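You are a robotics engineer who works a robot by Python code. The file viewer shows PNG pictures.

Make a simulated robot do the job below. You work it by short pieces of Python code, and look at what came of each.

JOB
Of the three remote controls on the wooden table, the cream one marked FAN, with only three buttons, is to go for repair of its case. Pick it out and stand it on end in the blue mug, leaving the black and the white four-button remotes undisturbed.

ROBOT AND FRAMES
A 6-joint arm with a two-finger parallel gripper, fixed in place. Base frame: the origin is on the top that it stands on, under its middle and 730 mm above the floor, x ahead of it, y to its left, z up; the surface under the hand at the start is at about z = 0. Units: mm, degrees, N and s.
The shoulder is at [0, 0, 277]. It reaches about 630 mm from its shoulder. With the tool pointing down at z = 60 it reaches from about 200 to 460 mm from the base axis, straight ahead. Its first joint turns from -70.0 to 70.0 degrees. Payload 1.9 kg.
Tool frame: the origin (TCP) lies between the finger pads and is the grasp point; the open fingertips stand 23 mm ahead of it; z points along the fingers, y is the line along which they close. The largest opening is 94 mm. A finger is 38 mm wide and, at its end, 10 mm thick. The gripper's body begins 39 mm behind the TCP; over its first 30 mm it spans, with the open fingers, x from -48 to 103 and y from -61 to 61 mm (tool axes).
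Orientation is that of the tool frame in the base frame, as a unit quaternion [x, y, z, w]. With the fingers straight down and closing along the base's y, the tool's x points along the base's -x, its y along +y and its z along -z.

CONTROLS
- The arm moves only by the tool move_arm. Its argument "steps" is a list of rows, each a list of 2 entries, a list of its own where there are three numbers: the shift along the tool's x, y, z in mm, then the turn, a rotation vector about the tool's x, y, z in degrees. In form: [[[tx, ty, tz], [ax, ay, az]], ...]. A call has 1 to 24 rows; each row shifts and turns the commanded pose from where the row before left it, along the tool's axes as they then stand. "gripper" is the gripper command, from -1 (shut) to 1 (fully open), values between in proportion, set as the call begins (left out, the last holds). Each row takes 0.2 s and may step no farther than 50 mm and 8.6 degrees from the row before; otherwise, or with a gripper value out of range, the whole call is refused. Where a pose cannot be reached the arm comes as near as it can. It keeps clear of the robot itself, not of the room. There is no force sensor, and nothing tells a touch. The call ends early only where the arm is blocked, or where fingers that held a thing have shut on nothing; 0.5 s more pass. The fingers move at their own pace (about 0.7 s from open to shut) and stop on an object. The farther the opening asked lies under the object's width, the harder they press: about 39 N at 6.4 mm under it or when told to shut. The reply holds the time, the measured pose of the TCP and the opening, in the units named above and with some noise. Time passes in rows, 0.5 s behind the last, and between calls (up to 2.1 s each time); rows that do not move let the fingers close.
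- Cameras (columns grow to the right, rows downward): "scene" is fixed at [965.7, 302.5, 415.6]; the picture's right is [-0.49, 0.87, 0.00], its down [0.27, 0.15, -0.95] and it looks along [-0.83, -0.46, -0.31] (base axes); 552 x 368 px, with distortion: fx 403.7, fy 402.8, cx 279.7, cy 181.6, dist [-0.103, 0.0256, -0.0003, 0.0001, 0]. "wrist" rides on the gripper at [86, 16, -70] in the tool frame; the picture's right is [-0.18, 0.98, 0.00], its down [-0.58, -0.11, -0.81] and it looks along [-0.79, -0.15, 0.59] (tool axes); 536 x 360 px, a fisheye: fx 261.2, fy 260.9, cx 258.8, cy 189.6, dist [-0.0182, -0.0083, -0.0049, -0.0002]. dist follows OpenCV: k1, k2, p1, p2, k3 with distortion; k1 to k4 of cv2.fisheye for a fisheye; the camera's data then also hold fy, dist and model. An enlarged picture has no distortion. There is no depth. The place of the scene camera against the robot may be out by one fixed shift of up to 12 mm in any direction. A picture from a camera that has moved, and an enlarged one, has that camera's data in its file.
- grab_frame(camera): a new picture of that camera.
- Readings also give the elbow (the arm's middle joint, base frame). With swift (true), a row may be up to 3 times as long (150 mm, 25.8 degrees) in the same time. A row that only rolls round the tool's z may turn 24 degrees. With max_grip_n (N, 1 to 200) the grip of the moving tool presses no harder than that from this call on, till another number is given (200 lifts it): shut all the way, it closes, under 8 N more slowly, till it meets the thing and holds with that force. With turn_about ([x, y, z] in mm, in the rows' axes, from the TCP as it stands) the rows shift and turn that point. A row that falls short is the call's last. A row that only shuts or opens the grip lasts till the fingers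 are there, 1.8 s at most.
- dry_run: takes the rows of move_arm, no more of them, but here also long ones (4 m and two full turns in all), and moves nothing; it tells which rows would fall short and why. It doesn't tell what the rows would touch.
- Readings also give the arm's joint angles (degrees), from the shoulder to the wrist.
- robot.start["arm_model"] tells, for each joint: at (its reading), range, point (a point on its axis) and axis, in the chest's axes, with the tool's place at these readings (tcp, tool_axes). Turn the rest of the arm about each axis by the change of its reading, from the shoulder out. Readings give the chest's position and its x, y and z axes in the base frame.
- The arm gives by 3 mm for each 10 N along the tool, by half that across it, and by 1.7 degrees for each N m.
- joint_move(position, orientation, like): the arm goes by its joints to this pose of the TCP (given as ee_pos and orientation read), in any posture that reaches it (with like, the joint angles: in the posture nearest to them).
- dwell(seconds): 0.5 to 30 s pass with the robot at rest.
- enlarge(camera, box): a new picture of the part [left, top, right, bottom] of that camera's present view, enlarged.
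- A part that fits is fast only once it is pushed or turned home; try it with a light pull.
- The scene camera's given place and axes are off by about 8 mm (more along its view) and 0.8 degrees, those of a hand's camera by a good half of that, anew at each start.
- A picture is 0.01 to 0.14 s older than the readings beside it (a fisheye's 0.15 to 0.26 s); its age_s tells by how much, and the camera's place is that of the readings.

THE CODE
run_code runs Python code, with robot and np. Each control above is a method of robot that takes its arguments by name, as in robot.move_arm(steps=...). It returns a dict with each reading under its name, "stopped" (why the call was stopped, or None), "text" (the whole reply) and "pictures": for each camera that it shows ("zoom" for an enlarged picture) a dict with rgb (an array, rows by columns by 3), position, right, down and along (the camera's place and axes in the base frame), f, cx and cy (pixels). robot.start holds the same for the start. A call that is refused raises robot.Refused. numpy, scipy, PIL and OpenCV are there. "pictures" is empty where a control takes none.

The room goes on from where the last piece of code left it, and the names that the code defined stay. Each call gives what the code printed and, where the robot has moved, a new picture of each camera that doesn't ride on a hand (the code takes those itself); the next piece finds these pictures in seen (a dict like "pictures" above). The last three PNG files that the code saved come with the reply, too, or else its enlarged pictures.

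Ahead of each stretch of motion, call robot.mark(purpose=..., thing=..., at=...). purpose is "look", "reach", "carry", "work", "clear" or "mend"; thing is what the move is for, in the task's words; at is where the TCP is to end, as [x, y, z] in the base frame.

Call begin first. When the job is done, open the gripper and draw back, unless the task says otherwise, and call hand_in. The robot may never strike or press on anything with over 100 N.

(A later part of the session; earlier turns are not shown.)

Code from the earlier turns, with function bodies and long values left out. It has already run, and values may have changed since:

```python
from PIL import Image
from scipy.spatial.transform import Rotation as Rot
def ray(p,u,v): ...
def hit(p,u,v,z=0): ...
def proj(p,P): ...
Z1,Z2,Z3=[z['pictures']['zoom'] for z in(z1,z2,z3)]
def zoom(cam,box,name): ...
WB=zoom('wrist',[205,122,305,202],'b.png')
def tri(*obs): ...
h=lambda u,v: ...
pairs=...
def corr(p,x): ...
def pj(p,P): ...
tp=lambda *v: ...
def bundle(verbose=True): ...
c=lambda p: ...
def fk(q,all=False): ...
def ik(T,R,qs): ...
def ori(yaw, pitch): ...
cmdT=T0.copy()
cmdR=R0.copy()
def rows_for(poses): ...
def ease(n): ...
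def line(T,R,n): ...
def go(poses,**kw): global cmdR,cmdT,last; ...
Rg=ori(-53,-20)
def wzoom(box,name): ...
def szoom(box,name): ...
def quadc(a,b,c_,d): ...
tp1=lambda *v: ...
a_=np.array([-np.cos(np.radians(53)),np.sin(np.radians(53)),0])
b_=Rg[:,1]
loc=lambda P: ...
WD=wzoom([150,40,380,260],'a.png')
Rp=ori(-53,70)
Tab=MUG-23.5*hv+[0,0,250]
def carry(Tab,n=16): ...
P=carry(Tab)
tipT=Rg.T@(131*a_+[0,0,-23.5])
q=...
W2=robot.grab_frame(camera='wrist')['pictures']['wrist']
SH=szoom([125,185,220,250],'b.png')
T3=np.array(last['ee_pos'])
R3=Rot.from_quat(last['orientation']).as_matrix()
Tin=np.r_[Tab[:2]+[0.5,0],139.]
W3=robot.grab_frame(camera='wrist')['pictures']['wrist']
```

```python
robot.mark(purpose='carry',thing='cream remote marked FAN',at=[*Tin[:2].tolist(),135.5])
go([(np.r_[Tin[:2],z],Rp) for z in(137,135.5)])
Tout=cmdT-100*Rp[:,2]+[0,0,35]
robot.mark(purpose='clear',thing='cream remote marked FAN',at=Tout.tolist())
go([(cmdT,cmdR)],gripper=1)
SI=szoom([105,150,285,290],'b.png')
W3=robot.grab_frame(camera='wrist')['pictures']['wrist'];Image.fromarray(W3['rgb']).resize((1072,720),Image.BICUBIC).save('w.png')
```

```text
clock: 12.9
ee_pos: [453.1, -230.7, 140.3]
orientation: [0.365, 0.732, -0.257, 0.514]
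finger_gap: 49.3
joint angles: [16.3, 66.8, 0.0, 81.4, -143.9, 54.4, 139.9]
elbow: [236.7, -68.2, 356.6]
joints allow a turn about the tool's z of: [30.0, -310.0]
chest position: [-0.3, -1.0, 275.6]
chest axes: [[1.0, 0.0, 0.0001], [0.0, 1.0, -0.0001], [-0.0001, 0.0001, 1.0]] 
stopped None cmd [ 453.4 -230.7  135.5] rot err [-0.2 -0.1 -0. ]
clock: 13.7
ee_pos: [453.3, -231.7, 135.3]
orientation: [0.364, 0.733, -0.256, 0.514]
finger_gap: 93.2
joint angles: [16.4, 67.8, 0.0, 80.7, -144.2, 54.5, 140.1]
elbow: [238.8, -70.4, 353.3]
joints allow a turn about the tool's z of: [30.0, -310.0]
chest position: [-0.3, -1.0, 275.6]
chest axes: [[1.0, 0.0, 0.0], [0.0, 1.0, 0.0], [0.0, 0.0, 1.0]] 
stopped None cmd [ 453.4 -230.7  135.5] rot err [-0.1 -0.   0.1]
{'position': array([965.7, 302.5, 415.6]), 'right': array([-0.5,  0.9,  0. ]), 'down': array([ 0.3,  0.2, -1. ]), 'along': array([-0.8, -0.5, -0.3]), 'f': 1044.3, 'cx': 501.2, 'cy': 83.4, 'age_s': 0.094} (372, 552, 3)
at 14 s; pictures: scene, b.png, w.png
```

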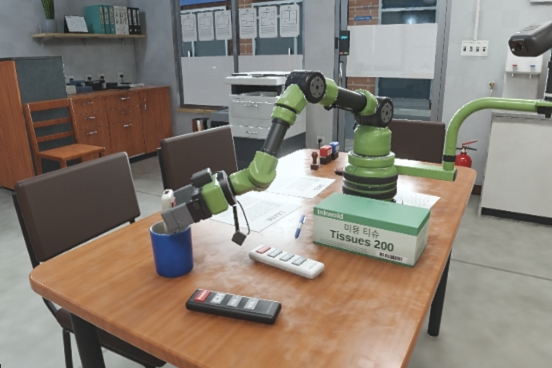

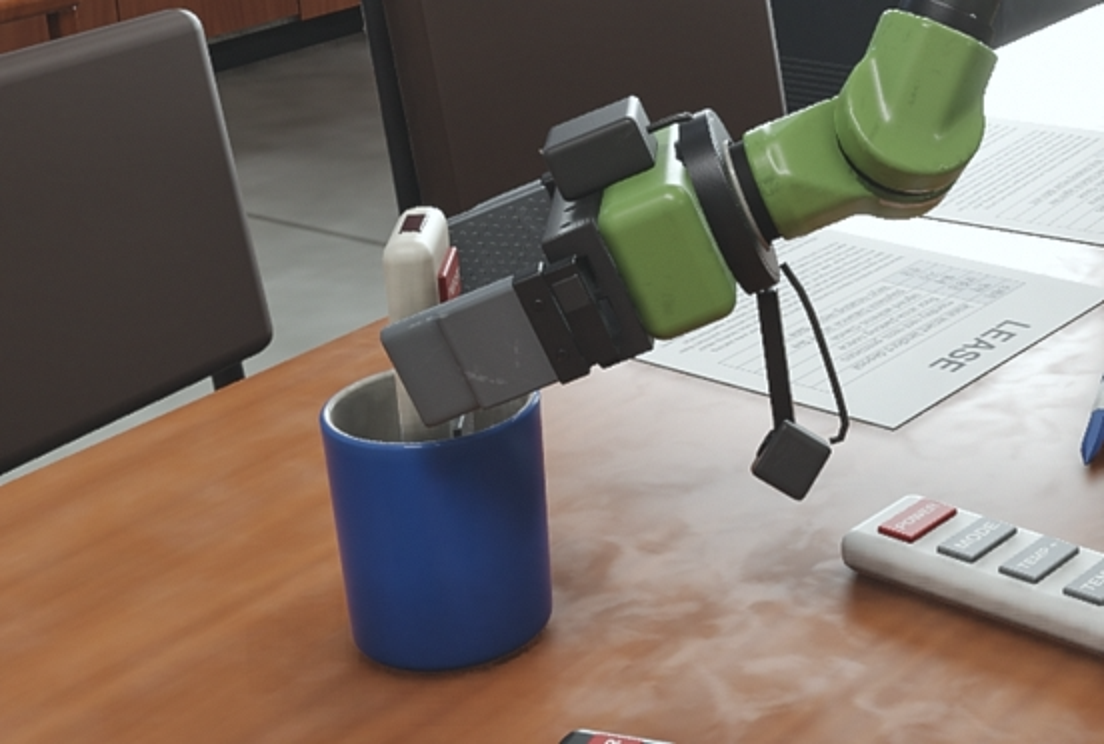

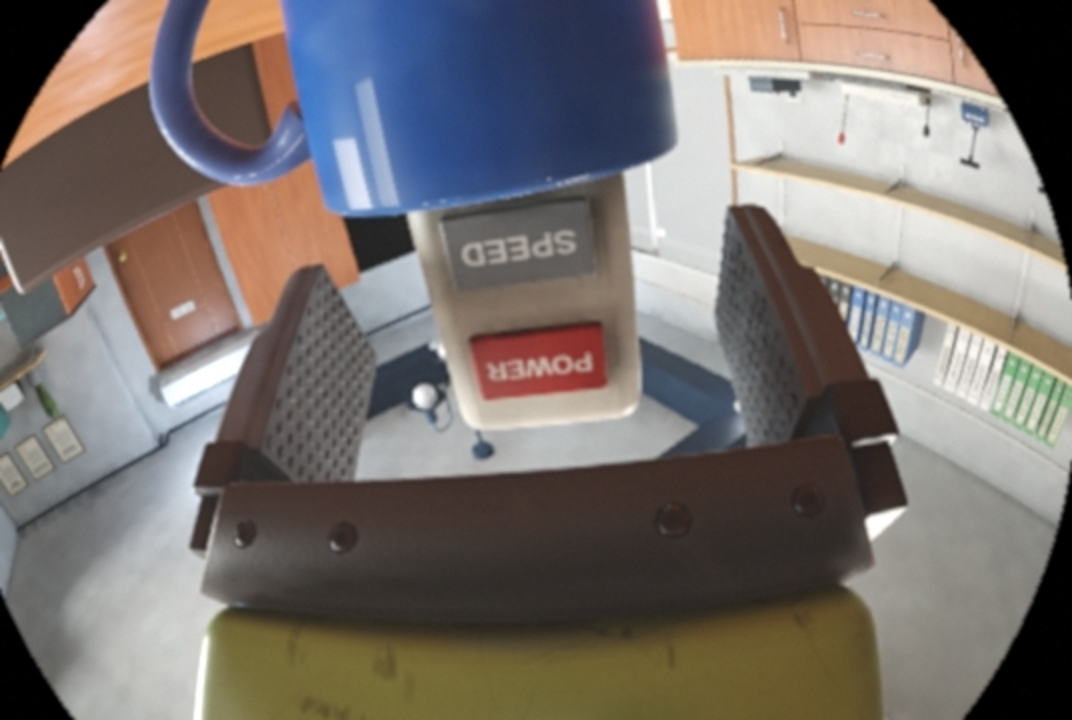

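```python
P=line(Tout,Rp,6);d=robot.dry_run(steps=rows_for(P));print(d['text'])
if 'every row' in d['text']:
    go(P)
    szoom([105,150,285,290],'a.png');szoom([170,225,340,340],'b.png')
```

```text
every row is in reach
clock: 15.5
ee_pos: [397.4, -155.5, 203.6]
orientation: [0.364, 0.733, -0.256, 0.514]
finger_gap: 93.2
joint angles: [5.9, 46.3, 0.0, 110.7, -141.4, 65.3, 141.9]
elbow: [198.9, -25.1, 437.2]
joints allow a turn about the tool's z of: [30.0, -310.0]
chest position: [-0.3, -1.0, 275.6]
chest axes: [[1.0, 0.0, 0.0], [0.0, 1.0, 0.0], [0.0, 0.0, 1.0]] 
stopped None cmd [ 396.8 -155.7  204.7] rot err [-0.1 -0.   0.1]
{'position': array([965.7, 302.5, 415.6]), 'right': array([-0.5,  0.9,  0. ]), 'down': array([ 0.3,  0.2, -1. ]), 'along': array([-0.8, -0.5, -0.3]), 'f': 1044.3, 'cx': 501.2, 'cy': 83.4, 'age_s': 0.071} (372, 552, 3)
{'position': array([965.7, 302.5, 415.6]), 'right': array([-0.5,  0.9,  0. ]), 'down': array([ 0.3,  0.2, -1. ]), 'along': array([-0.8, -0.5, -0.3]), 'f': 1262.7, 'cx': 355.5, 'cy': -136.4, 'age_s': 0.071} (372, 552, 3)
at 15 s; pictures: scene, a.png, b.png
```

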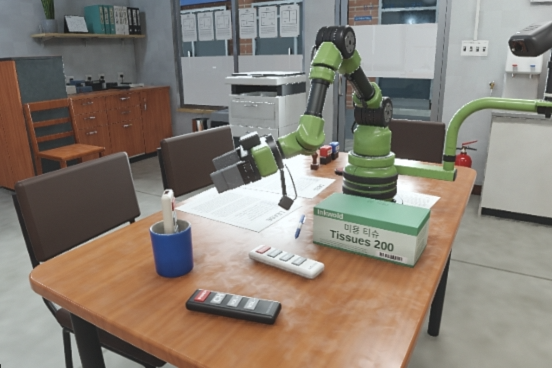

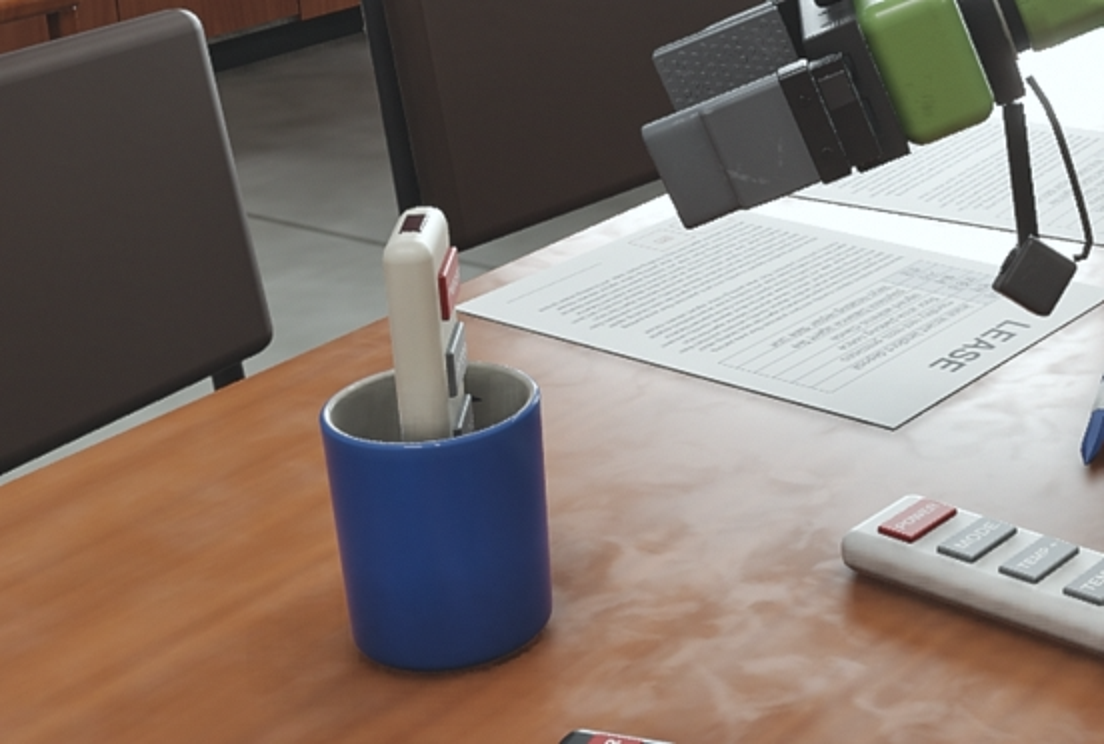

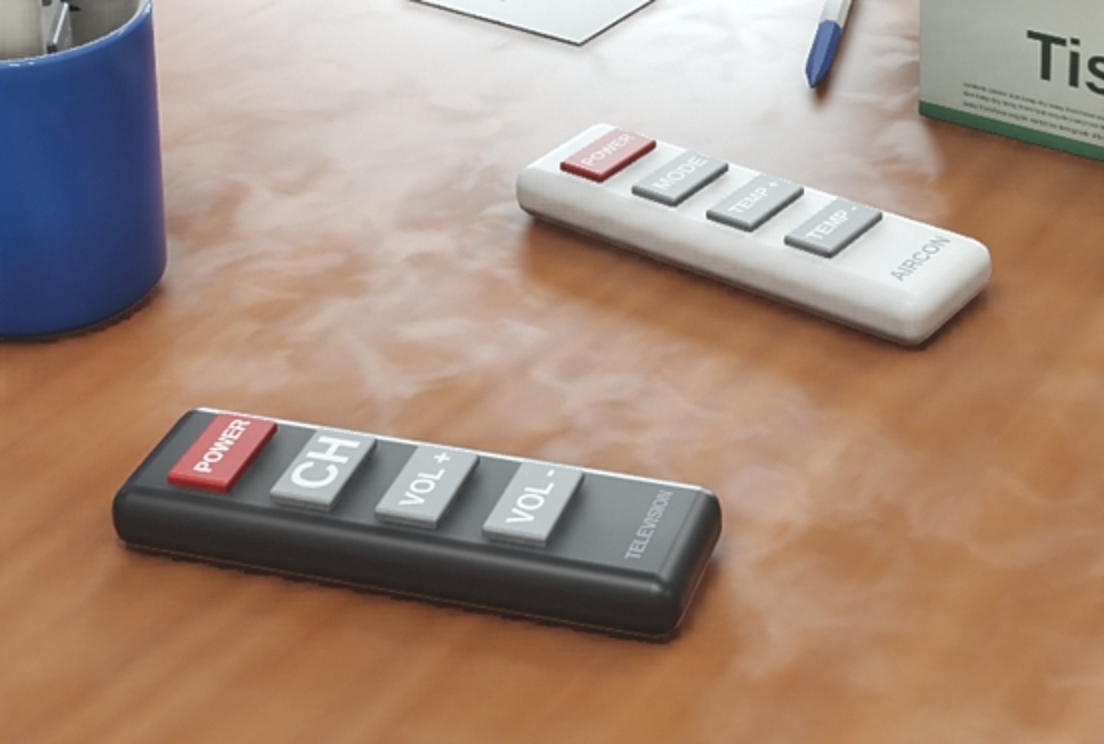

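Request:
hand_in()

```text
Handed in.
```

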